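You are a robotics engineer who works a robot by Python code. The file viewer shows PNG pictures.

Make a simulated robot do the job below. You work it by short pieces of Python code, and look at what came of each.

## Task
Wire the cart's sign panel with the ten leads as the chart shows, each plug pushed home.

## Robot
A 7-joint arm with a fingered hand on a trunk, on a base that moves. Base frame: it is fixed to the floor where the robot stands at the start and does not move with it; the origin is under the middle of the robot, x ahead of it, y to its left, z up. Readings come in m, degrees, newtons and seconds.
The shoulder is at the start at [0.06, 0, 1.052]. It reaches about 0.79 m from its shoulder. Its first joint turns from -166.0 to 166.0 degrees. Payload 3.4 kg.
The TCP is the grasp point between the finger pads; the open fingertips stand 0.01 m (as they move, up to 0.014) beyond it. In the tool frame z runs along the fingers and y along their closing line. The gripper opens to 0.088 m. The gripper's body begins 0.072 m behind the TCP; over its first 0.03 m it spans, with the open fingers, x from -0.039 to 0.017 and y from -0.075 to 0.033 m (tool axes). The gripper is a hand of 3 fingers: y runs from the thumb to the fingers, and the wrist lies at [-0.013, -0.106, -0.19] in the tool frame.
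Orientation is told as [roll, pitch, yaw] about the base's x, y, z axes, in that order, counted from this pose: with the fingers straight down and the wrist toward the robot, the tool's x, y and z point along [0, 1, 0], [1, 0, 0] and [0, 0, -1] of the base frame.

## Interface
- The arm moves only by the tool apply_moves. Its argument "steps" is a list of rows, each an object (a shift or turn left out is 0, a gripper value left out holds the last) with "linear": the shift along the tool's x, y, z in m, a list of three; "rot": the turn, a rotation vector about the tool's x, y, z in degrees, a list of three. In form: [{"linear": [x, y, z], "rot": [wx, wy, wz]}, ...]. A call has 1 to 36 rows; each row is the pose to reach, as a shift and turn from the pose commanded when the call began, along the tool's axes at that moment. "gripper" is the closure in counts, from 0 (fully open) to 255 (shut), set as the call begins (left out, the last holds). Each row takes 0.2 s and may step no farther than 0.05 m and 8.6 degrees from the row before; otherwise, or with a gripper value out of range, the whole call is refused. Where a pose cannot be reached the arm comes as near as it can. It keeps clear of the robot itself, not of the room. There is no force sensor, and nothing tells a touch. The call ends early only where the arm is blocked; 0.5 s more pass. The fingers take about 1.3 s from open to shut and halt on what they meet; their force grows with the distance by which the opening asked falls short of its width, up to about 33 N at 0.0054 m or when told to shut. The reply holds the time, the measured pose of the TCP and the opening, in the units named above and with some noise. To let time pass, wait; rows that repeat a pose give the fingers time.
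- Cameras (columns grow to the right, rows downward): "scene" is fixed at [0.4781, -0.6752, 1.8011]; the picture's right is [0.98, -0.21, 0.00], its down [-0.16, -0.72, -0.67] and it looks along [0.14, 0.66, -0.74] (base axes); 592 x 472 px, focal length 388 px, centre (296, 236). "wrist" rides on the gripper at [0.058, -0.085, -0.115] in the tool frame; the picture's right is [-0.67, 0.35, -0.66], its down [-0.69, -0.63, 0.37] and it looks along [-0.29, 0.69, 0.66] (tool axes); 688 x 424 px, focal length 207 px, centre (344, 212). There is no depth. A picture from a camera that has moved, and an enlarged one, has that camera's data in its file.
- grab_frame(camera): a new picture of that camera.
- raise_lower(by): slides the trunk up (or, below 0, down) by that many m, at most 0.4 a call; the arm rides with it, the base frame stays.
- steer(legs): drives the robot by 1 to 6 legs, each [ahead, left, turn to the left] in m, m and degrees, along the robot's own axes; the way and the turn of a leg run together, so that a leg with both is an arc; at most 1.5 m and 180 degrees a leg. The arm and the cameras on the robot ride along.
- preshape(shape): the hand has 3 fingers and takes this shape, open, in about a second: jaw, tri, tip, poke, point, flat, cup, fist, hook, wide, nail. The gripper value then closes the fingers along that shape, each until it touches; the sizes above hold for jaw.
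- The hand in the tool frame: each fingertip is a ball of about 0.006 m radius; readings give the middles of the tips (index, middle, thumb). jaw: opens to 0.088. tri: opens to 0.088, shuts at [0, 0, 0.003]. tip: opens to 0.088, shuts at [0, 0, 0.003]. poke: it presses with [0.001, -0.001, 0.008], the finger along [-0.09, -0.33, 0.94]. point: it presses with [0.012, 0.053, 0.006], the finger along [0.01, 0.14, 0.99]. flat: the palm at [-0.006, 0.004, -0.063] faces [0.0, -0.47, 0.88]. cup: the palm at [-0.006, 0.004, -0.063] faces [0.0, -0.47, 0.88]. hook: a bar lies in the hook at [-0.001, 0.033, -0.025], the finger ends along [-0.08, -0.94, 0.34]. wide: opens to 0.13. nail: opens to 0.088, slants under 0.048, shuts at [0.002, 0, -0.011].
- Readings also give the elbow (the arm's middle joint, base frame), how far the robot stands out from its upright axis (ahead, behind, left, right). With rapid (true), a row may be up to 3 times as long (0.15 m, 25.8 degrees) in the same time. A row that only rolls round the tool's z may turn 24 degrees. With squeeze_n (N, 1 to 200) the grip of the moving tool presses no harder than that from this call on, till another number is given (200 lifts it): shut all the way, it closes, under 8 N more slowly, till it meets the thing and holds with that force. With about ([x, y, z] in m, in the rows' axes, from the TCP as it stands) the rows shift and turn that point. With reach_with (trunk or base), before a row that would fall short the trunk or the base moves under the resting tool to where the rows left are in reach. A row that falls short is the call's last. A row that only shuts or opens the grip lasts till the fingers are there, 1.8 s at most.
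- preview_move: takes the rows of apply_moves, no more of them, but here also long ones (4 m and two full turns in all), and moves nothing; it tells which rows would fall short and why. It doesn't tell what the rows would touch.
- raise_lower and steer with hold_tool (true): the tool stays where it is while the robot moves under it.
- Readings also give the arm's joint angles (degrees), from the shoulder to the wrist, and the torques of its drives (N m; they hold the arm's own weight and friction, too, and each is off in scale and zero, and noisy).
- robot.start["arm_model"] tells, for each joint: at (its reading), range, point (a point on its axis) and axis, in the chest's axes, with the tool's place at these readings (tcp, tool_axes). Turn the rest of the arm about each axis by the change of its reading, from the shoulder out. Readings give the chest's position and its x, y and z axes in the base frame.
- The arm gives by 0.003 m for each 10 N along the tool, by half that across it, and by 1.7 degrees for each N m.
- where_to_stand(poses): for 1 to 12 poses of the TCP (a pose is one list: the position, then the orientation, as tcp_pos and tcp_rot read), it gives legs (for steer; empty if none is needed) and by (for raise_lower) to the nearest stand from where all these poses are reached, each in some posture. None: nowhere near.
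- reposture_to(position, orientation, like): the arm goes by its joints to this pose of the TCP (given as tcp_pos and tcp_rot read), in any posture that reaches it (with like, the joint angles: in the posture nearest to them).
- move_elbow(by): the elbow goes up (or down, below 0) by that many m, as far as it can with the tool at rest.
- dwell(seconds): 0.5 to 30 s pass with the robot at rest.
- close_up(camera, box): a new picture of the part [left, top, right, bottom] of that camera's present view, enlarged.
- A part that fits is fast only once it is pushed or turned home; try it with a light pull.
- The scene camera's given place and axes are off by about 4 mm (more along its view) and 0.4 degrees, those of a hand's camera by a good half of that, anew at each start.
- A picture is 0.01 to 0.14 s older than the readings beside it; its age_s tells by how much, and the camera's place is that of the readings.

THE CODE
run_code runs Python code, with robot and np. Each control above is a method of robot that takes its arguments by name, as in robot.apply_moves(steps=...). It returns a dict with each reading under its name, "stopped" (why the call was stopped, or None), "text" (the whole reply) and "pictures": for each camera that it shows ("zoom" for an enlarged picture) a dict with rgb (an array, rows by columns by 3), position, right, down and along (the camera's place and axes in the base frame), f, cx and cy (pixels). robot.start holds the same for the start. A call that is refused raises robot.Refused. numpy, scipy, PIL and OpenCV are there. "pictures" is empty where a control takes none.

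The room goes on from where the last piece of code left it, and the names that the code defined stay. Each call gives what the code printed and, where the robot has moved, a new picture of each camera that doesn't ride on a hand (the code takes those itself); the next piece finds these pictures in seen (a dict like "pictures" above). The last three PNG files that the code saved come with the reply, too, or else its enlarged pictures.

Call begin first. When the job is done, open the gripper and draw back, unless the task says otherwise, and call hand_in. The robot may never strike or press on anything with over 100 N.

Request:
begin()

```text
The code runs in /workdir/runs/start0.
t: 0.0
tcp_pos: [0.3985, -0.0251, 1.3636]
tcp_rot: [0.0, 0.0, 0.1]
gripper_width: 0.0872
shape: jaw
fingertips: [[0.0048, 0.0488, 0.002], [-0.0097, 0.0497, 0.0029], [-0.0003, -0.0496, 0.0007]]
joint angles: [10.0, 1.1, 0.5, 44.3, 5.7, 97.9, -6.8]
joint torques: [0.12, -4.77, -0.4, -3.8, 0.08, -0.47, 0.06]
elbow: [0.0979, -0.0088, 1.3143]
trunk travel left (down, up): [-0.525, 0.065]
robot x, y, heading: [0.0014, 0.0027, -0.2]
stands out: [0.463, 0.245, 0.24, 0.237]
chest position: [-0.0012, 0.0007, 1.0517]
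chest axes: [[1.0, 0.0, 0.0005], [0.0, 1.0, -0.0005], [-0.0005, 0.0005, 1.0]]
at 0 s; pictures: scene
```

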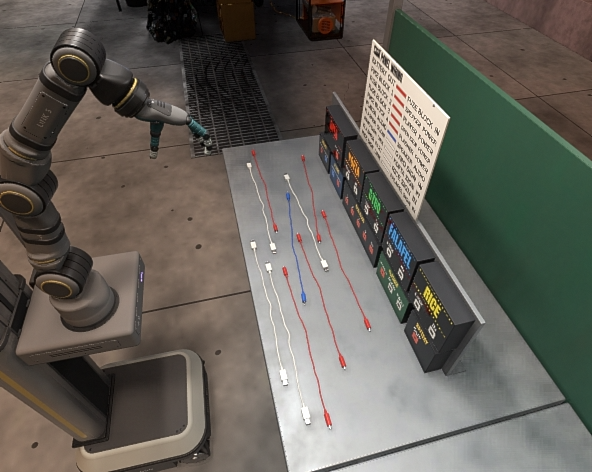

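```python
import json
from PIL import Image
print({k:v for k,v in robot.start.items() if k not in('pictures','text')})
def save(p,name):
    Image.fromarray(p['rgb']).save(name)
r=robot.close_up(camera='scene',box=[350,30,470,230]); save(r['pictures']['zoom'],'a.png'); print({k:v for k,v in r['pictures']['zoom'].items() if k!='rgb'}, r['pictures']['zoom']['rgb'].shape)
r=robot.close_up(camera='scene',box=[300,90,500,390]); save(r['pictures']['zoom'],'b.png')
r=robot.grab_frame(camera='wrist'); save(r['pictures']['wrist'],'c.png'); print(r['text'])
```

```text
{'stopped': None, 't': 0.0, 'tcp_pos': [0.3985, -0.0251, 1.3636], 'tcp_rot': [0.0, 0.0, 0.1], 'gripper_width': 0.0872, 'shape': 'jaw', 'fingertips': [[0.0048, 0.0488, 0.002], [-0.0097, 0.0497, 0.0029], [-0.0003, -0.0496, 0.0007]], 'joint angles': [10.0, 1.1, 0.5, 44.3, 5.7, 97.9, -6.8], 'joint torques': [0.12, -4.77, -0.4, -3.8, 0.08, -0.47, 0.06], 'elbow': [0.0979, -0.0088, 1.3143], 'trunk travel left (down, up)': [-0.525, 0.065], 'robot x, y, heading': [0.0014, 0.0027, -0.2], 'stands out': [0.463, 0.245, 0.24, 0.237], 'chest position': [-0.0012, 0.0007, 1.0517], 'chest axes': [[1.0, 0.0, 0.0005], [0.0, 1.0, -0.0005], [-0.0005, 0.0005, 1.0]], 'arm_model': {'at': [9.99, 1.14, 0.53, 44.33, 5.73, 97.87, -6.8], 'range': [[-164.0, 164.0], [-84.0, 118.0], [-147.0, 147.0], [2.0, 147.0], [-164.0, 164.0], [-115.0, 115.0], [-172.0, 172.0]], 'point': [[0.0605, -0.0004, -0.1532], [0.0606, -0.0005, 0.0003], [0.0621, -0.0008, 0.0784], [0.0996, -0.0072, 0.2599], [0.1459, -0.0149, 0.354], [0.2945, -0.0398, 0.502], [0.3366, -0.0398, 0.4461]], 'axis': [[-0.0005, 0.0005, -1.0], [0.1736, 0.9848, 0.0004], [0.0202, -0.0039, 0.9998], [0.1645, 0.9864, 0.0006], [0.7036, -0.1177, 0.7008], [0.0947, 0.9929, 0.0718], [0.6013, 0.0004, -0.799]],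 'slides': [False, False, False, False, False, False, False], 'tcp': [0.4003, -0.027, 0.3122], 'tool_axes': [[0.0001, 1.0, 0.0006], [1.0, -0.0001, -0.0006], [-0.0006, 0.0006, -1.0]]}}
{'position': array([ 0.4781, -0.6752,  1.8011]), 'right': array([ 0.977 , -0.2132,  0.    ]), 'down': array([-0.1579, -0.7235, -0.672 ]), 'along': array([ 0.1433,  0.6566, -0.7405]), 'f': 916.9, 'cx': 27.0, 'cy': 486.2, 'age_s': 0.097} (472, 592, 3)
taken
at 0 s; pictures: a.png, b.png, c.png
```

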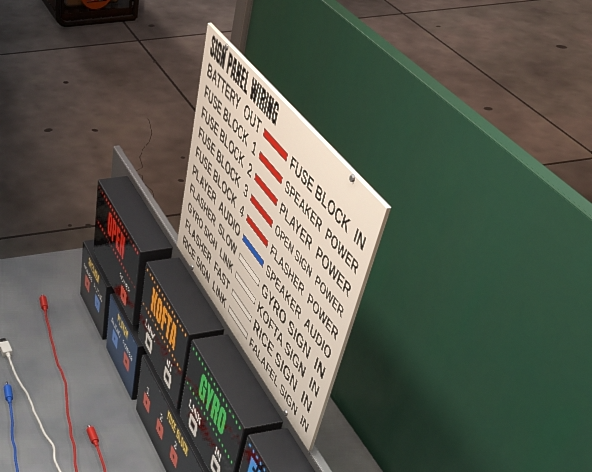

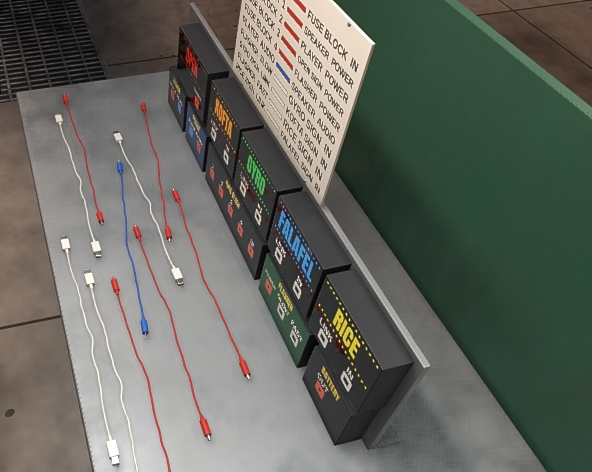

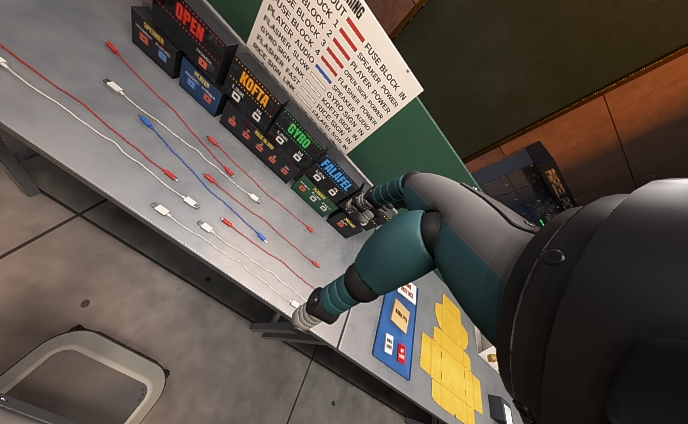

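```python
r=robot.close_up(camera='wrist',box=[230,0,430,160]); save(r['pictures']['zoom'],'a.png'); print({k:v for k,v in r['pictures']['zoom'].items() if k!='rgb'}, r['pictures']['zoom']['rgb'].shape)
r=robot.close_up(camera='wrist',box=[120,0,310,160]); save(r['pictures']['zoom'],'b.png')
r=robot.close_up(camera='wrist',box=[220,90,400,250]); save(r['pictures']['zoom'],'c.png')
```

```text
{'position': array([0.3144, 0.0329, 1.4781]), 'right': array([ 0.3487, -0.6694,  0.656 ]), 'down': array([-0.6288, -0.6861, -0.3659]), 'along': array([ 0.695 , -0.2848, -0.6602]), 'f': 548.4, 'cx': 381.1, 'cy': 561.8, 'age_s': 0.021} (424, 688, 3)
at 0 s; pictures: a.png, b.png, c.png
```

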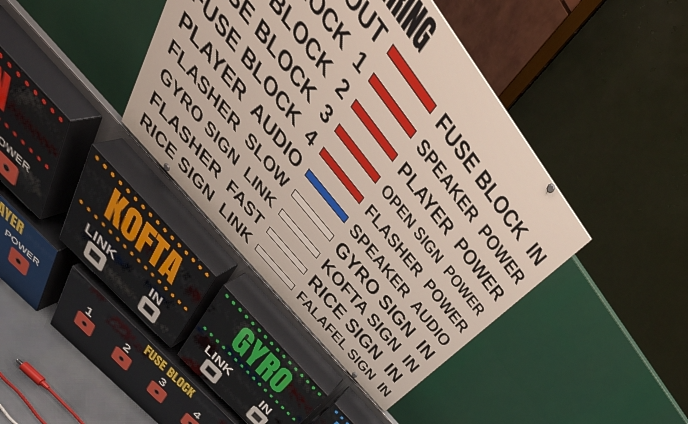

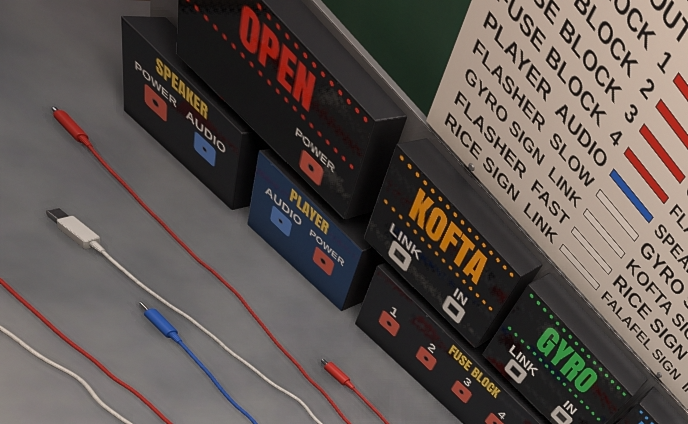

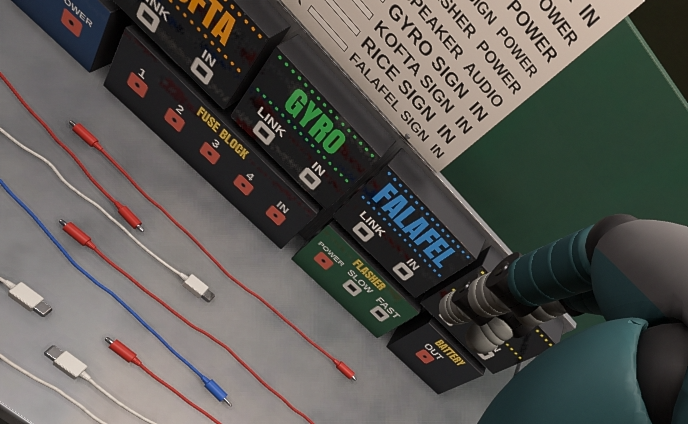

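```python
import time, cv2, pickle
from scipy.spatial.transform import Rotation as Rot
np.set_printoptions(precision=4,suppress=True,linewidth=160)
R0=np.array([[0,1,0],[1,0,0],[0,0,-1.]]).T
def rpy2R(rpy): return Rot.from_euler('xyz',rpy,degrees=True).as_matrix()@R0
def R2rpy(R): return Rot.from_matrix(R@R0.T).as_euler('xyz',degrees=True)
def ray(p,u,v):
    d=np.array(p['along'])+np.array(p['right'])*(u-p['cx'])/p['f']+np.array(p['down'])*(v-p['cy'])/p['f']
    return np.array(p['position']),d/np.linalg.norm(d)
def proj(p,X):
    X=np.asarray(X,float)-p['position']
    z=X@p['along']
    return np.stack([p['cx']+p['f']*(X@p['right'])/z,p['cy']+p['f']*(X@p['down'])/z],-1)
def tri(rays):
    A=np.zeros((3,3));b=np.zeros(3)
    for o,d in rays:
        M=np.eye(3)-np.outer(d,d);A+=M;b+=M@o
    X=np.linalg.solve(A,b)
    return X,[float(np.linalg.norm(np.cross(X-o,d))) for o,d in rays]
def onz(p,u,v,z):
    o,d=ray(p,u,v); return o+d*(z-o[2])/d[2]
S0=robot.grab_frame(camera='scene')['pictures']['scene']
W0=robot.grab_frame(camera='wrist')['pictures']['wrist']
for n,a,b in [('red tip',(303,157),(109,45)),('blue',(288,197),(145,121)),('blue2',(304,298),(262,237)),('white',(287,177),(111,86)),('red',(367,324),(312,230)),('chart TR',(450,118),(424,91)),('bat',(415,334),(343,223)),('open',(337,143),(206,62))]:
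    print(n,tri([ray(S0,*a),ray(W0,*b)]))
for i in range(4):
    r=robot.dwell(seconds=0.5); print(r['tcp_pos'],r['tcp_rot'],r['joint angles'],r['joint torques'], r['gripper_width'])
print(r.keys())
```

```text
red tip (array([0.8001, 0.653 , 0.8034]), [0.004515467989450018, 0.004515467989449827])
blue (array([0.6901, 0.4243, 0.7992]), [0.0065709972752382795, 0.006570997275238456])
blue2 (array([ 0.6454, -0.0405,  0.8038]), [0.0051687787011686775, 0.005168778701168747])
white (array([0.7084, 0.5435, 0.7962]), [0.0035250574873272296, 0.003525057487326996])
red (array([ 0.7993, -0.1702,  0.8141]), [0.005212662146233699, 0.005212662146233749])
chart TR (array([ 0.94  , -0.0426,  1.3753]), [0.00230083992231096, 0.0023008399223109033])
bat (array([ 0.8967, -0.2523,  0.8681]), [0.0058289802585729114, 0.005828980258572645])
open (array([0.8632, 0.4281, 0.9952]), [0.012374981737192984, 0.012374981737193284])
[0.3987, -0.0247, 1.3635] [-0.1, 0.0, 0.1] [9.9, 1.1, 0.6, 44.4, 5.6, 97.8, -6.7] [0.18, -4.67, -0.18, -3.54, 0.05, -0.5, 0.07] 0.0872
[0.3987, -0.0247, 1.3635] [-0.1, -0.1, 0.1] [9.9, 1.1, 0.6, 44.4, 5.6, 97.8, -6.7] [0.07, -4.65, -0.22, -3.63, 0.07, -0.47, 0.08] 0.0872
[0.3988, -0.0247, 1.3635] [-0.1, -0.1, 0.1] [9.9, 1.1, 0.6, 44.4, 5.6, 97.8, -6.7] [0.11, -4.75, -0.11, -3.67, 0.1, -0.47, 0.09] 0.0872
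[0.3987, -0.0247, 1.3635] [-0.1, -0.1, 0.1] [9.9, 1.1, 0.6, 44.4, 5.6, 97.8, -6.7] [0.12, -4.96, -0.29, -3.5, 0.07, -0.47, 0.06] 0.0872
dict_keys(['stopped', 'text', 't', 'tcp_pos', 'tcp_rot', 'gripper_width', 'shape', 'fingertips', 'joint angles', 'joint torques', 'elbow', 'trunk travel left (down, up)', 'robot x, y, heading', 'stands out', 'chest position', 'chest axes', 'pictures'])
at 2 s; pictures: scene
```

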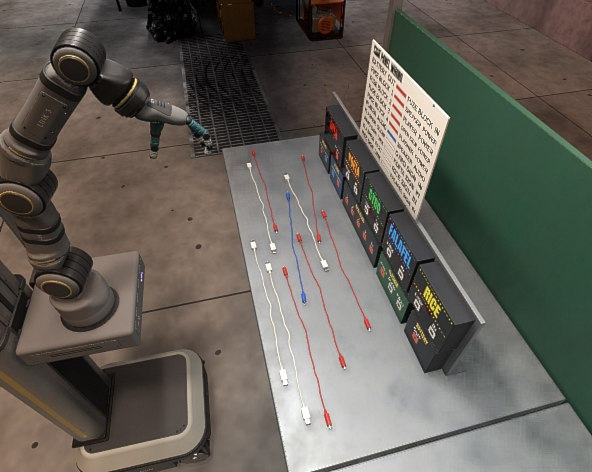

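```python
def zoom(cam,box): return robot.close_up(camera=cam,box=[int(round(b)) for b in box])['pictures']['zoom']
def warp(pics,origin,eu,ev,W,H,res):
    uu,vv=np.meshgrid(np.arange(W),np.arange(H))
    X=np.array(origin)+uu[...,None]*res*np.array(eu)+vv[...,None]*res*np.array(ev)
    out=np.zeros((H,W,3),np.uint8);best=np.full((H,W),-1.)
    for p in pics:
        q=proj(p,X).astype(np.float32)-0.5
        h,w=p['rgb'].shape[:2]
        m=np.minimum(np.minimum(q[...,0],w-1-q[...,0]),np.minimum(q[...,1],h-1-q[...,1]))
        m[((X-p['position'])@p['along'])<0.01]=-1
        im=cv2.remap(p['rgb'],q[...,0],q[...,1],cv2.INTER_CUBIC)
        k=(m>best)&(m>=0); out[k]=im[k]; best[k]=m[k]
    return out
def scene_tiles(l,t,r,b,w=148):
    h=w*472/592; ps=[]
    for y in np.arange(t,b-8,h-8):
        for x in np.arange(l,r-8,w-8):
            x0=min(x,592-w);y0=min(y,472-h)
            ps.append(zoom('scene',[x0,y0,x0+w,y0+h]))
    return ps
def topview(pics,z=0.803,x0=1.0,x1=0.42,y0=0.78,y1=-0.5,res=0.001,grid=0.1):
    W=int((y0-y1)/res);H=int((x0-x1)/res)
    im=warp(pics,[x0,y0,z],[0,-1,0],[-1,0,0],W,H,res)
    if grid:
      for y in np.arange(np.ceil(y1/grid)*grid,y0,grid):
        u=int(round((y0-y)/res)); cv2.line(im,(u,0),(u,8),(255,255,0),1); cv2.line(im,(u,H-8),(u,H),(255,255,0),1); cv2.putText(im,'%.2f'%y,(u-14,20),0,0.4,(255,255,0),1)
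      for x in np.arange(np.ceil(x1/grid)*grid,x0,grid):
        v=int(round((x0-x)/res)); cv2.line(im,(0,v),(8,v),(255,255,0),1); cv2.putText(im,'%.2f'%x,(10,v+4),0,0.4,(255,255,0),1)
    return im
t0=time.time()
T0=scene_tiles(215,90,495,472)
print(len(T0),time.time()-t0)
Image.fromarray(topview(T0)).save('a.png')
Image.fromarray(warp(T0,[0.885,0.72,1.1],[0,-1,0],[0,0,-1],1150,330,0.001)).save('b.png')
```

```text
8 5.191240549087524
at 2 s; pictures: a.png, b.png
```

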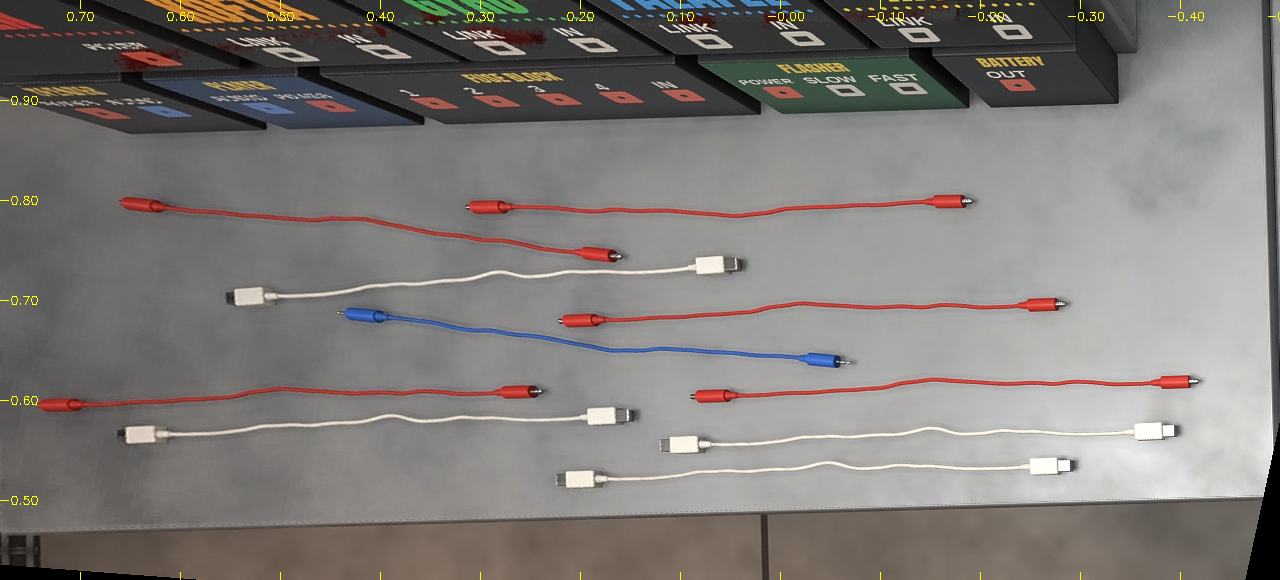

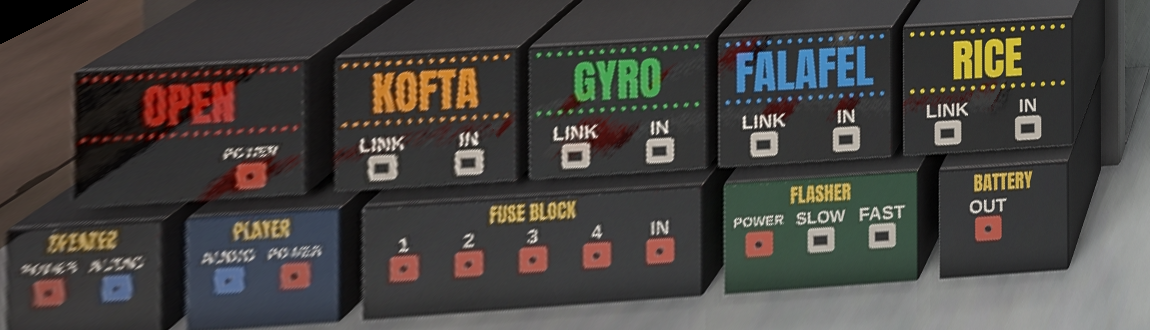

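```python
def montage(ims,cols=2):
    h=max(i.shape[0] for i in ims);w=max(i.shape[1] for i in ims)
    rows=(len(ims)+cols-1)//cols
    out=np.zeros((rows*h,cols*w,3),np.uint8)
    for k,i in enumerate(ims): out[(k//cols)*h:(k//cols)*h+i.shape[0],(k%cols)*w:(k%cols)*w+i.shape[1]]=i
    return out
def sv(im,name): Image.fromarray(im).save(name)
ps=[zoom('scene',b) for b in ([255,355,335,435],[230,225,310,289],[385,280,465,344],[270,230,350,294])]
sv(montage([p['rgb'] for p in ps]),'a.png')
p=zoom('scene',[0,200,300,472]); save(p,'b.png')
for z in (0.7,0.75,0.8,0.85): print(z,onz(S0,139,252,z),onz(S0,133,316,z),onz(S0,22,346,z), onz(S0,88,305,z))
for z in (0.1,0.2,0.3): print(z,onz(S0,200,355,z),onz(S0,205,440,z))
```

```text
0.7 [0.1082 0.3468 0.7   ] [0.1033 0.0728 0.7   ] [-0.2204  0.0371  0.7   ] [-0.0441  0.1472  0.7   ]
0.75 [0.125  0.3003 0.75  ] [0.1204 0.0389 0.75  ] [-0.1887  0.0048  0.75  ] [-0.0204  0.1099  0.75  ]
0.8 [0.1418 0.2539 0.8   ] [0.1374 0.0049 0.8   ] [-0.157  -0.0276  0.8   ] [0.0033 0.0726 0.8   ]
0.85 [0.1586 0.2075 0.85  ] [ 0.1544 -0.0291  0.85  ] [-0.1253 -0.0599  0.85  ] [0.027  0.0352 0.85  ]
0.1 [0.2148 0.2014 0.1   ] [ 0.216 -0.167  0.1  ]
0.2 [0.2303 0.1499 0.2   ] [ 0.2314 -0.1969  0.2   ]
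0.3 [0.2457 0.0984 0.3   ] [ 0.2468 -0.2268  0.3   ]
at 2 s; pictures: a.png, b.png
```

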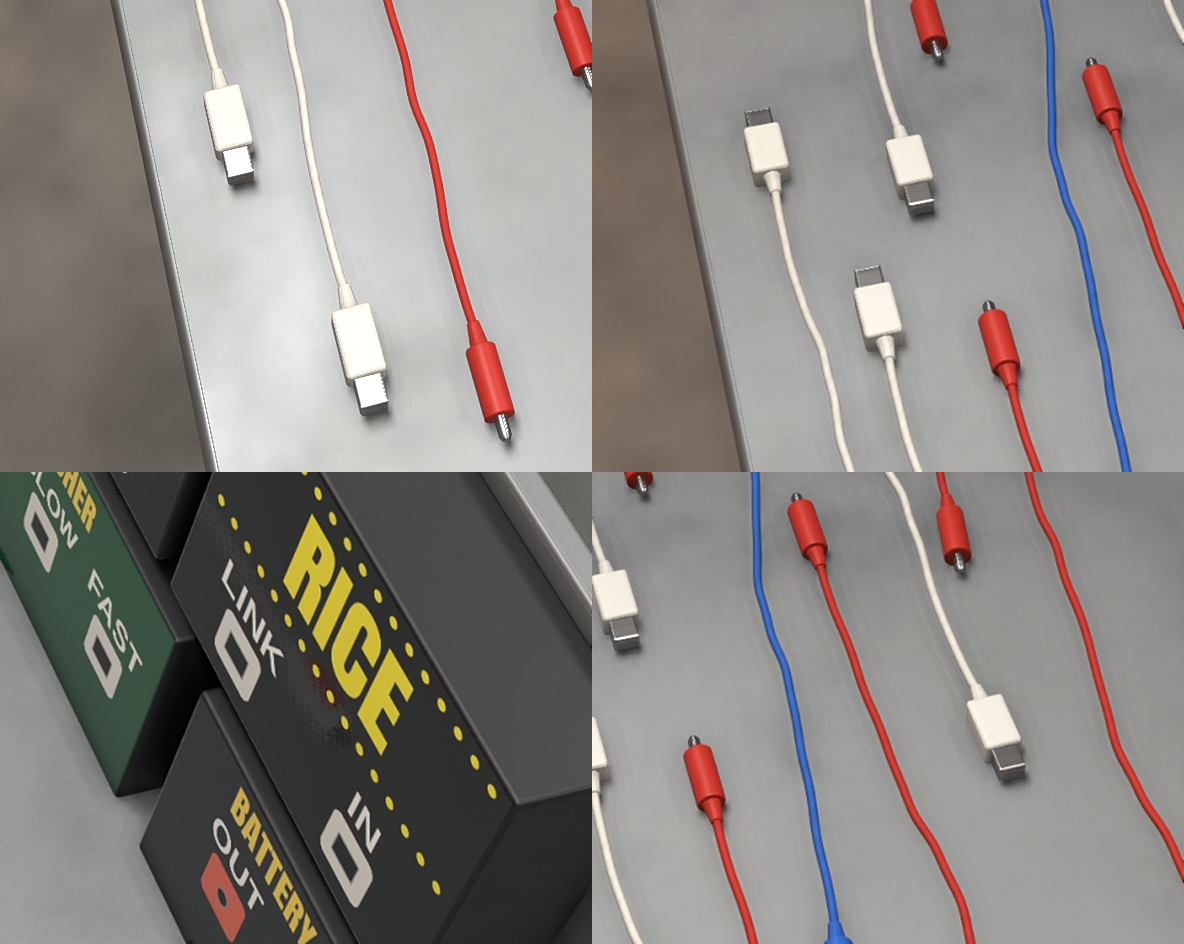

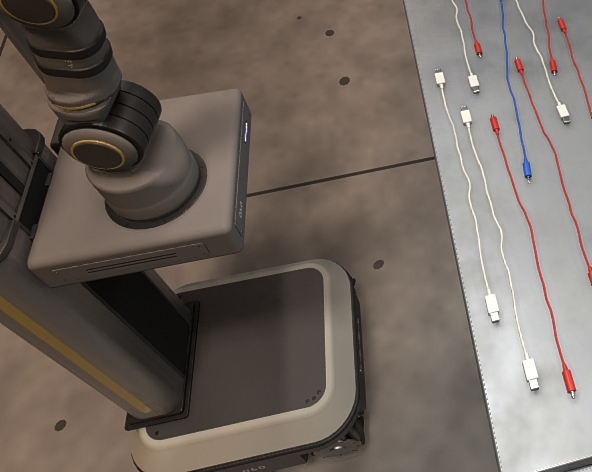

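```python
AM=robot.start['arm_model']
AT=np.array(AM['at']);AX=np.array(AM['axis']);AX/=np.linalg.norm(AX,axis=1)[:,None];PT=np.array(AM['point']);RNG=np.array(AM['range'])
TCP0=np.array(AM['tcp']);RT0=np.array(AM['tool_axes']).T
u_,s_,vt_=np.linalg.svd(RT0);RT0=u_@vt_
def fk(q,full=False):
    R=np.eye(3);t=np.zeros(3);pts=[];axs=[]
    for i in range(7):
        pts.append(R@PT[i]+t);axs.append(R@AX[i])
        Ri=Rot.from_rotvec(AX[i]*np.radians(q[i]-AT[i])).as_matrix()
        t=R@(PT[i]-Ri@PT[i])+t;R=R@Ri
    if full: return R@TCP0+t,R@RT0,np.array(pts),np.array(axs)
    return R@TCP0+t,R@RT0
def ik(p,R,q0,iters=80,center=0.02):
    q=np.array(q0,float)
    mid=RNG.mean(1);half=(RNG[:,1]-RNG[:,0])/2
    for k in range(iters):
        P,Rr,pts,axs=fk(q,True)
        e=np.r_[p-P,0.3*Rot.from_matrix(R@Rr.T).as_rotvec()]
        J=np.vstack([np.cross(axs,P-pts).T,0.3*axs.T])
        Jp=J.T@np.linalg.inv(J@J.T+1e-4*np.eye(6))
        z=-((q-mid)/half)**5*(center*10 if k<iters-10 else 0)
        dq=np.degrees(Jp@e+(np.eye(7)-Jp@J)@z)
        dq*=min(1,15/max(1e-9,abs(dq).max()))
        q=np.clip(q+dq,RNG[:,0]+2,RNG[:,1]-2)
    return q,np.linalg.norm(e)
ST=dict(robot.start)
def upd(r):
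    global ST
    if 'tcp_pos' in r: ST=r
    if r.get('stopped'): print('STOPPED:',r['stopped'])
    return r
def pose(): return np.array(ST['tcp_pos']),rpy2R(ST['tcp_rot'])
def Rz(a): return Rot.from_euler('z',a,degrees=True).as_matrix()
def Ry(a): return Rot.from_euler('y',a,degrees=True).as_matrix()
def Rx(a): return Rot.from_euler('x',a,degrees=True).as_matrix()
def Rg(yaw,tilt=0,roll=0):
    # tilt>0: fingers lean toward tool -x
    return Rz(yaw)@R0@Ry(-tilt)@Rx(roll)
print(Rg(90,20))
def chest(bx,by,h=0,z=1.052): return np.array([bx,by,z]),Rz(h)
q0=np.array(ST['joint angles'])
for name,P,R in [('insert low',[0.86,0,0.85],Rg(90,20)),('insert hi',[0.86,0,0.94],Rg(90,20)),('pick .8',[0.8,0,0.806],Rg(0,20)),('pick .52',[0.52,0,0.806],Rg(0,20)),('pick .6 180',[0.6,0,0.806],Rg(180,20)),('ins rev',[0.86,0,0.85],Rg(-90,-30))]:
  for by in (-0.2,0,0.2):
    c,Rc=chest(0.2,by)
    q,e=ik(Rc.T@(np.array(P)-c),Rc.T@R,q0)
    print(name,by,q.round(0),round(e,4))
```

```text
[[-0.9397  0.      0.342 ]
 [ 0.      1.     -0.    ]
 [-0.342   0.     -0.9397]]
insert low -0.2 [  -3.   69.   18.   44.   25.   48. -104.] 0.0
insert low 0 [  18.   70.   17.   43.   28.   62. -121.] 0.0
insert low 0.2 [  28.   81.   -7.   19.   48.   84. -133.] 0.0475
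insert hi -0.2 [ -3.  61.  17.  41.  22.  57. -97.] 0.0
insert hi 0 [  17.   62.   17.   39.   27.   70. -114.] 0.0
insert hi 0.2 [  28.   69.   -3.   27.   43.   86. -130.] 0.0471
pick .8 -0.2 [-23.  59.  12.  71. -69.  45.  70.] 0.0
pick .8 0 [-19.  48. -16.  94. -68.  13.  69.] 0.0
pick .8 0.2 [ 13.  50.  -8.  87.   1.   2. -24.] 0.0
pick .52 -0.2 [ 62. -53. 119. 131.  10.  20.  53.] 0.0
pick .52 0 [ 65. -37.  99. 145.   5. -12.  31.] 0.2185
pick .52 0.2 [ -68.  -43. -117.  145.   21.  -29.  -97.] 0.0499
pick .6 180 -0.2 [-48.  62. -43.  83.  59.  95. 161.] 0.0
pick .6 180 0 [-23.  57. -40.  90.  39.  91. 141.] 0.0
pick .6 180 0.2 [ 12.  65. -31.  66.  20.  96. 131.] 0.0
ins rev -0.2 [-29.  84.  13.  20. -60.  81. 144.] 0.0082
ins rev 0 [-25.  58. -20.  70. -40.  44. 143.] 0.0
ins rev 0.2 [ -8.  61. -31.  72. -24.  25. 119.] 0.0
at 2 s; pictures: none, as the robot has not moved
```

```python
def rows_to(P,R,step=0.04,rstep=7.0,frm=None,ease=False):
    p0,Rc=frm if frm is not None else pose()
    d=Rc.T@(np.array(P,float)-p0); w=Rot.from_matrix(Rc.T@R).as_rotvec(degrees=True)
    n=int(max(1,np.ceil(np.linalg.norm(d)/step),np.ceil(np.linalg.norm(w)/rstep)))
    return [{'linear':[float(x) for x in d*(i+1)/n],'rot':[float(x) for x in w*(i+1)/n]} for i in range(n)]
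def err(P,R):
    p,Rc=pose(); return np.array(P)-p,Rot.from_matrix(R@Rc.T).as_rotvec(degrees=True)
class Halt(Exception): pass
def move(P,R=None,step=0.04,rstep=7.0,fix=0,quiet=True,**kw):
    if R is None: R=pose()[1]
    for it in range(6):
        rows=rows_to(P,R,step,rstep)
        r=upd(robot.apply_moves(steps=rows[:36],**kw))
        if r['stopped']: print(r['text']); raise Halt('stopped')
        if len(rows)<=36: break
    e,w=err(P,R)
    if np.linalg.norm(e)>0.008 or np.linalg.norm(w)>3:
        print('move short',e,w,r['text']); raise Halt('short')
    for k in range(fix):
        e,w=err(P,R)
        if np.linalg.norm(e)<0.0003 and np.linalg.norm(w)<0.25: break
        upd(robot.apply_moves(steps=rows_to(P,R)))
    if not quiet: print('at',ST['tcp_pos'],ST['tcp_rot'],'q',ST['joint angles'],'err',*err(P,R))
    return ST
def st(): print('t',ST['t'],'tcp',ST['tcp_pos'],ST['tcp_rot'],'w',ST['gripper_width'],'q',ST['joint angles'],'base',ST['robot x, y, heading'],'chest z',ST['chest position'][2],'elbow',ST['elbow'])
def wrist(): return robot.grab_frame(camera='wrist')['pictures']['wrist']
r=upd(robot.steer(legs=[[0.18,-0.05,0]])); print(r['text'])
pv=robot.preview_move(steps=rows_to([0.70,0.0,1.05],Rg(90,20))); print(pv['text'])
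```

```text
t: 3.9
tcp_pos: [0.5811, -0.0762, 1.3647]
tcp_rot: [0.0, 0.0, 0.1]
gripper_width: 0.0873
shape: jaw
fingertips: [[0.0048, 0.0488, 0.002], [-0.0097, 0.0497, 0.0029], [-0.0003, -0.0496, 0.0007]]
joint angles: [10.0, 1.2, 0.5, 44.3, 5.7, 97.8, -6.8]
joint torques: [0.07, -4.61, -0.33, -3.83, 0.07, -0.44, 0.07]
elbow: [0.281, -0.0545, 1.3147]
trunk travel left (down, up): [-0.525, 0.065]
robot x, y, heading: [0.183, -0.0483, -0.1]
stands out: [0.463, 0.261, 0.262, 0.262]
chest position: [0.1826, -0.0502, 1.0519]
chest axes: [[1.0, 0.0, 0.0004], [0.0, 1.0, -0.0004], [-0.0004, 0.0004, 1.0]]
every row is in reach
fingertips at the last pose, as now bent (base frame): [[0.697, 0.048, 1.046], [0.711, 0.049, 1.05], [0.701, -0.051, 1.048]]
at 4 s; pictures: scene
```

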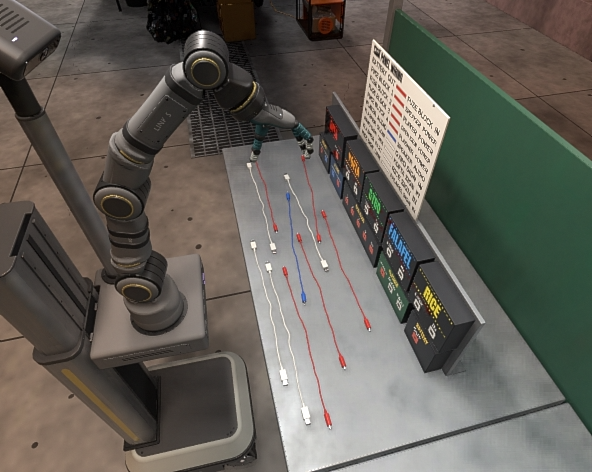

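```python
move([0.70,0.0,1.05],Rg(90,20),quiet=False)
move([0.76,0.0,0.92],Rg(90,20),quiet=False,fix=1)
W=wrist(); save(W,'a.png'); print({k:v for k,v in W.items() if k!='rgb'})
save(zoom('scene',[130,130,430,370]),'b.png')
```

```text
at [0.7009, -0.0002, 1.0501] [-20.3, -0.2, 89.9] q [4.9, 15.6, -3.9, 92.1, 45.3, 66.6, -122.0] err [-0.0009  0.0002 -0.0001] [-0.1997  0.3002  0.1005]
at [0.7617, 0.001, 0.9194] [-20.3, -0.1, 90.0] q [6.6, 37.7, -0.5, 84.0, 50.2, 55.8, -132.3] err [-0.0017 -0.001   0.0006] [-0.1     0.3     0.0003]
{'position': array([ 0.6648, -0.0853,  1.0088]), 'right': array([0.4031, 0.3463, 0.847 ]), 'down': array([ 0.769 , -0.6298, -0.1085]), 'along': array([ 0.4959,  0.6952, -0.5203]), 'f': 207.0, 'cx': 344.0, 'cy': 212.0, 'age_s': 0.025}
at 10 s; pictures: scene, a.png, b.png
```

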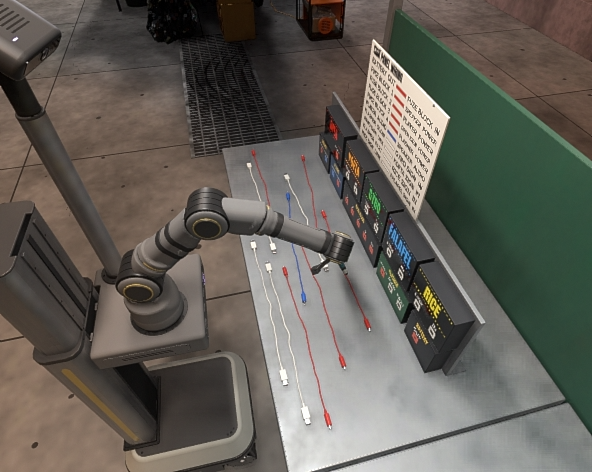

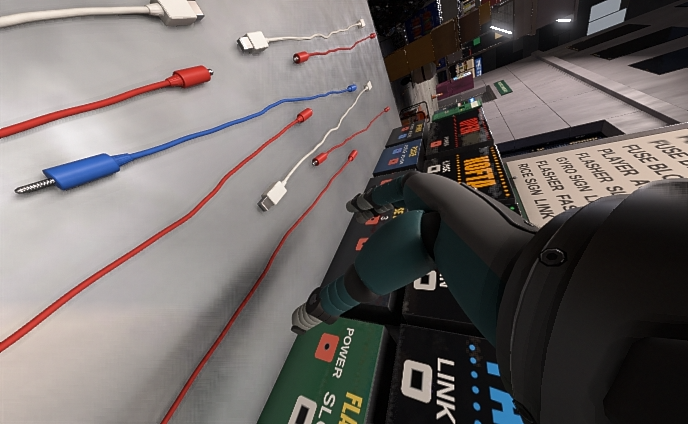

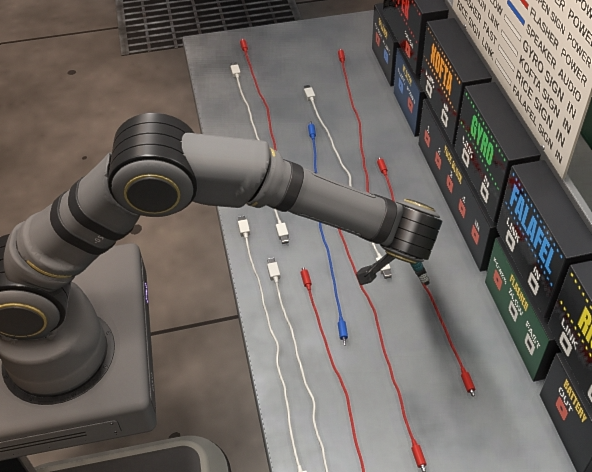

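```python
def rel(lin=(0,0,0),rot=(0,0,0),n=1,hold=0,**kw):
    rows=[{'linear':[float(x)*(i+1)/n for x in lin],'rot':[float(x)*(i+1)/n for x in rot]} for i in range(n)]
    rows+= [rows[-1]]*hold
    return upd(robot.apply_moves(steps=rows,**kw))
def grip(g,**kw): return rel(gripper=int(g),**kw)
for g in (128,170,190,210,220):
    grip(g); print(g,ST['gripper_width'],ST['fingertips'],ST['tcp_pos'],ST['t'])
W=wrist()
p,R=pose()
def draw_pts(pic,pts,col=(0,255,0),r=3):
    im=pic['rgb'].copy()
    for q in np.atleast_2d(proj(pic,pts)): cv2.circle(im,(int(round((q[0]-.5)*16)),int(round((q[1]-.5)*16))),r*16,col,1,cv2.LINE_AA,4)
    return im
Z=zoom('wrist',[240,170,440,330])
pts=[p+R@np.array(f) for f in ST['fingertips']]+[p+np.array([d,0,0]) for d in (-0.02,-0.01,0.01,0.02,0.03,0.04,0.05,0.06)]
sv(draw_pts(Z,pts),'a.png')
for d in [(0,0,0),(0.001,0,0),(0.001,0,0),(0.001,0,0),(-0.001,0,0),(-0.001,0,0),(-0.001,0,0),(0,0.001,0),(0,0.001,0),(0,-0.001,0),(0,-0.001,0),(0,0,0.001),(0,0,0.001),(0,0,-0.001),(0,0,-0.001)]:
    rel(R.T@np.array(d)); print(d,ST['tcp_pos'],ST['tcp_rot'],ST['t'])
```

```text
128 0.042 [[0.0049, 0.0276, 0.0043], [-0.0097, 0.0284, 0.0029], [-0.0004, -0.0278, 0.002]] [0.7616, 0.0011, 0.9195] 11.4
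170 0.0265 [[0.0053, 0.0189, 0.0027], [-0.0087, 0.0197, 0.003], [0.001, -0.0195, 0.0025]] [0.7616, 0.0011, 0.9195] 12.6
190 0.0207 [[0.005, 0.0171, 0.0032], [-0.009, 0.0169, 0.0025], [0.0003, -0.0166, 0.0039]] [0.7616, 0.0011, 0.9195] 13.7
210 0.0128 [[0.0051, 0.0133, 0.0044], [-0.0093, 0.0139, 0.0033], [0.0, -0.0127, 0.0025]] [0.7616, 0.0011, 0.9195] 14.6
220 0.0113 [[0.0048, 0.0119, 0.0031], [-0.0089, 0.0117, 0.0032], [0.0, -0.0127, 0.0025]] [0.7616, 0.0011, 0.9195] 15.1
(0, 0, 0) [0.7616, 0.0011, 0.9195] [-20.2, 0.0, 90.0] 15.4
(0.001, 0, 0) [0.7627, 0.0006, 0.9202] [-20.2, 0.0, 90.0] 16.2
(0.001, 0, 0) [0.7627, 0.0007, 0.9201] [-20.2, 0.0, 90.0] 16.4
(0.001, 0, 0) [0.7639, -0.0007, 0.9217] [-20.2, 0.0, 90.0] 17.0
(-0.001, 0, 0) [0.7628, 0.0003, 0.9207] [-20.2, 0.0, 90.0] 17.6
(-0.001, 0, 0) [0.7612, -0.0003, 0.9209] [-20.2, 0.0, 90.0] 18.1
(-0.001, 0, 0) [0.7611, -0.0004, 0.921] [-20.2, 0.0, 90.0] 18.3
(0, 0.001, 0) [0.7621, 0.0002, 0.9212] [-20.2, 0.0, 90.0] 18.8
(0, 0.001, 0) [0.7607, 0.0008, 0.921] [-20.2, 0.0, 90.0] 19.3
(0, -0.001, 0) [0.7611, 0.0011, 0.9195] [-20.2, 0.0, 90.0] 20.3
(0, -0.001, 0) [0.7611, 0.0012, 0.9196] [-20.2, 0.0, 90.0] 20.5
(0, 0, 0.001) [0.7613, -0.0006, 0.9219] [-20.2, 0.0, 90.0] 21.0
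(0, 0, 0.001) [0.7612, -0.0008, 0.9221] [-20.2, 0.0, 90.0] 21.4
(0, 0, -0.001) [0.761, -0.0009, 0.9223] [-20.2, 0.0, 90.0] 22.0
(0, 0, -0.001) [0.7595, -0.0009, 0.92] [-20.2, 0.0, 90.0] 22.4
at 22 s; pictures: scene, a.png
```

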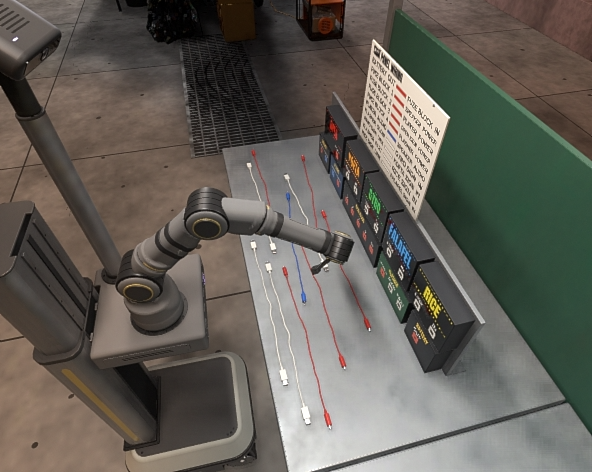

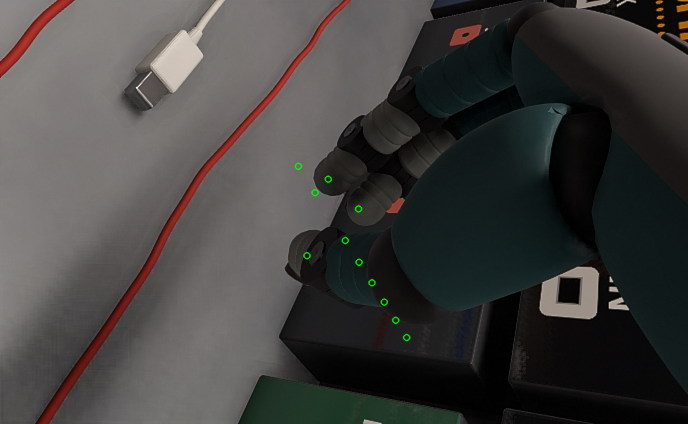

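```python
ims=[]
for sh in ('tri','tip','nail','jaw'):
    upd(robot.preshape(shape=sh))
    for g in (150,180,213,255):
        grip(g); print(sh,g,ST['gripper_width'],ST['fingertips'])
        if g==213:
            Z=zoom('wrist',[250,170,430,320]); p,R=pose()
            ims.append(draw_pts(Z,[p+R@np.array(f) for f in ST['fingertips']]))
sv(montage(ims),'a.png')
```

```text
tri 150 0.0326 [[0.0072, 0.0207, 0.0032], [-0.0068, 0.0221, 0.0029], [0.0001, -0.0205, 0.0022]]
tri 180 0.0242 [[0.0065, 0.0175, 0.003], [-0.0073, 0.017, 0.0026], [-0.0003, -0.0151, 0.0014]]
tri 213 0.0154 [[0.0072, 0.0133, 0.0026], [-0.0072, 0.0137, 0.0034], [-0.0002, -0.0147, 0.0031]]
tri 255 0.0 [[0.0074, -0.0011, 0.0022], [-0.0079, -0.0007, 0.002], [0.0004, 0.002, -0.0001]]
tip 150 0.0357 [[-0.0004, 0.0237, 0.0029], [-0.0069, -0.0027, -0.0389], [0.0001, -0.0254, 0.0029]]
tip 180 0.0242 [[0.0004, 0.018, 0.0044], [-0.0069, -0.0027, -0.0389], [0.0007, -0.0189, 0.0024]]
tip 213 0.0143 [[0.0002, 0.0126, 0.0024], [-0.006, -0.0035, -0.0404], [0.0004, -0.0123, 0.0021]]
tip 255 0.0 [[0.007, -0.0223, -0.0112], [-0.0079, -0.0014, -0.0441], [-0.0031, 0.013, -0.0062]]
nail 150 0.0346 [[0.0007, 0.0222, -0.0115], [-0.008, -0.0032, -0.0397], [0.0001, -0.0218, -0.0118]]
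nail 180 0.0258 [[0.0005, 0.0189, -0.0103], [-0.008, -0.0032, -0.0397], [0.0009, -0.0185, -0.0121]]
nail 213 0.0142 [[0.0018, 0.0117, -0.011], [-0.0074, -0.0028, -0.0391], [0.0021, -0.012, -0.0118]]
nail 255 0.0 [[0.0039, 0.0026, -0.0102], [-0.0067, -0.0033, -0.0418], [0.0012, -0.0049, -0.0121]]
jaw 150 0.0362 [[0.0044, 0.0231, 0.0025], [-0.0095, 0.0241, 0.0027], [-0.0003, -0.0236, 0.0021]]
jaw 180 0.0228 [[0.0045, 0.0144, 0.0016], [-0.0097, 0.0173, 0.0033], [0.0002, -0.0125, 0.0015]]
jaw 213 0.0153 [[0.0052, 0.0116, 0.0018], [-0.0091, 0.0129, 0.0033], [-0.0001, -0.0093, 0.0008]]
jaw 255 0.0001 [[0.0053, -0.0016, 0.0025], [-0.0087, -0.0011, 0.0019], [-0.0013, 0.0026, 0.0003]]
at 47 s; pictures: scene, a.png
```

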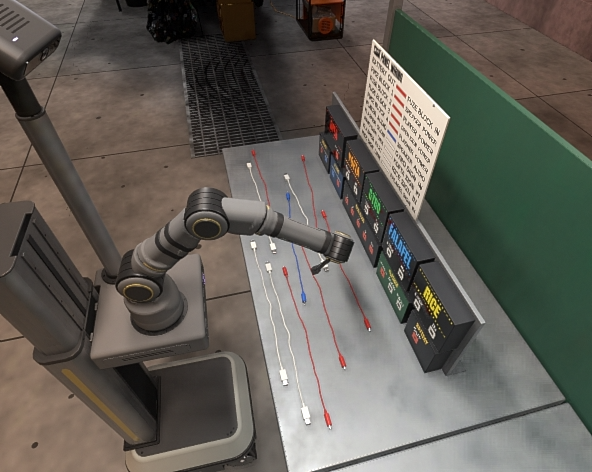

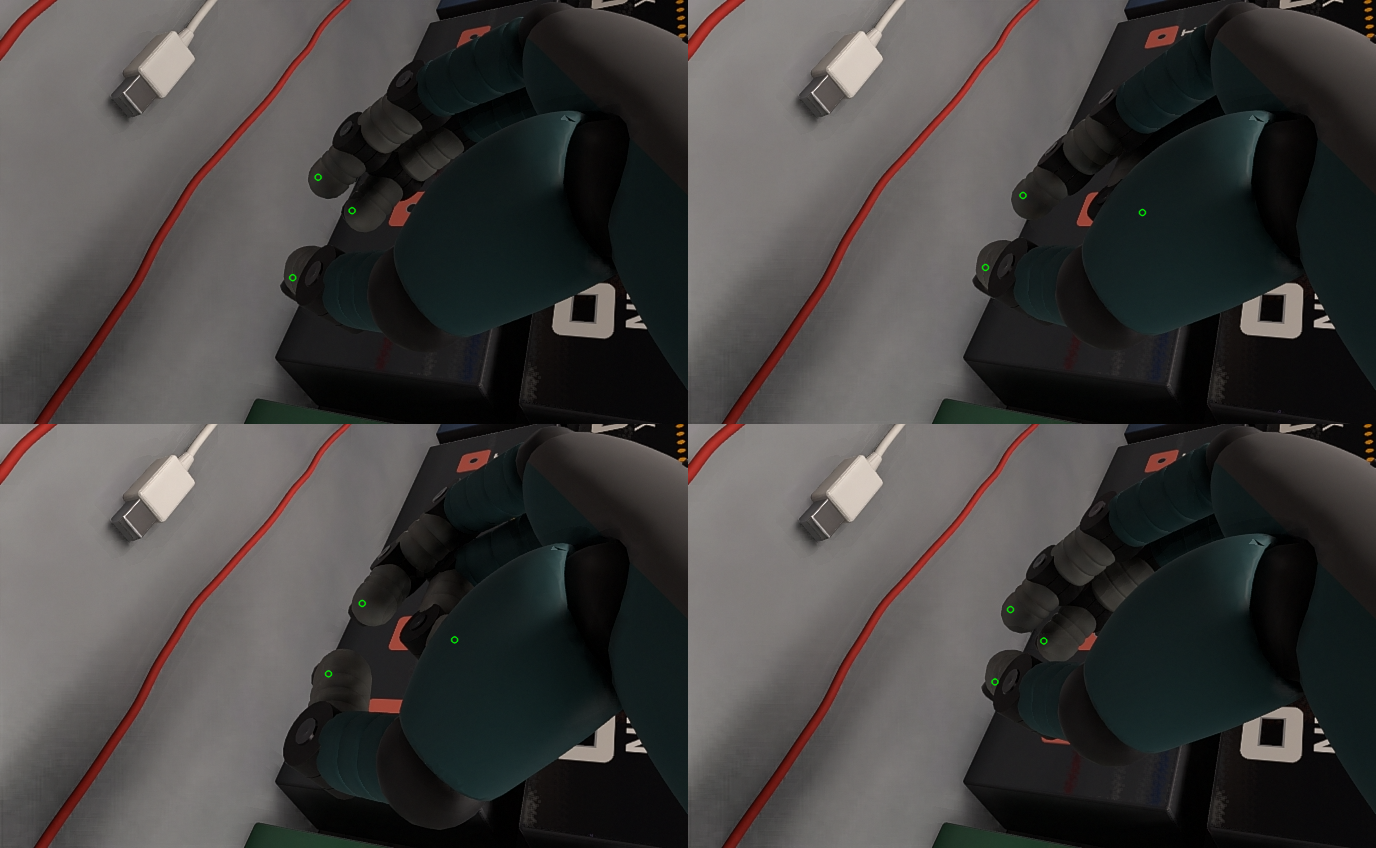

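```python
grip(0)
fv={'SPK_P':(48,293),'SPK_A':(117,288),'PLY_A':(229,280),'PLY_P':(295,276),'F1':(404,268),'F2':(468,264),'F3':(532,260),'F4':(596,255),'F_IN':(659,251),'FL_P':(759,244),'FL_S':(821,240),'FL_F':(882,236),'BAT':(988,229),
'OPEN':(251,176),'KO_L':(382,167),'KO_I':(469,162),'GY_L':(576,155),'GY_I':(660,150),'FA_L':(764,144),'FA_I':(846,139),'RI_L':(947,132),'RI_I':(1028,127)}
a=np.array([0.868,0.65,0.8]);b=np.array([0.897,-0.335,0.8]);eu=(b-a)/np.linalg.norm(b-a);NRM=np.array([-eu[1],eu[0],0]);print(NRM)
SOCK={}
for k,(u,v) in fv.items():
    X=np.array([0.885,0.72-u*0.001,1.1-v*0.001]);o=S0['position'];d=X-o
    SOCK[k]=o+d*((a-o)@NRM)/(d@NRM); print(k,SOCK[k])
move([0.78,-0.0,0.90],Rg(90,20))
W=wrist()
sv(draw_pts(W,list(SOCK.values())),'a.png')
def zoom_at(cam,pic,X,k=6):
    h,w=pic['rgb'].shape[:2];u,v=proj(pic,X)
    bw,bh=w/k,h/k
    l=min(max(u-bw/2,0),w-bw);t=min(max(v-bh/2,0),h-bh)
    return zoom(cam,[l,t,l+bw,t+bh])
sv(montage([zoom_at('wrist',W,X)['rgb'] for X in (SOCK['FL_P'],SOCK['FA_L'],[0.736,0.06,0.805],[0.64,-0.045,0.805])]),'b.png')
```

```text
[0.9996 0.0294 0.    ]
SPK_P [0.8689 0.6188 0.8463]
SPK_A [0.8707 0.5581 0.8467]
PLY_A [0.8736 0.4584 0.8474]
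PLY_P [0.8754 0.399  0.8471]
F1 [0.8783 0.2997 0.8479]
F2 [0.88   0.2407 0.8477]
F3 [0.8818 0.1812 0.8476]
F4 [0.8836 0.1212 0.8484]
F_IN [0.8853 0.0616 0.8482]
FL_P [ 0.8881 -0.0341  0.8487]
FL_S [ 0.8899 -0.0941  0.8487]
FL_F [ 0.8917 -0.1536  0.8487]
BAT [ 0.8947 -0.2583  0.8487]
OPEN [0.8742 0.4387 0.9472]
KO_L [0.8777 0.3199 0.9485]
KO_I [0.8801 0.2398 0.9484]
GY_L [0.883  0.14   0.9492]
GY_I [0.8854 0.0606 0.9493]
FA_L [ 0.8883 -0.0389  0.9492]
FA_I [ 0.8906 -0.1184  0.9494]
RI_L [ 0.8935 -0.2176  0.9505]
RI_I [ 0.8959 -0.2981  0.9508]
at 53 s; pictures: scene, a.png, b.png
```

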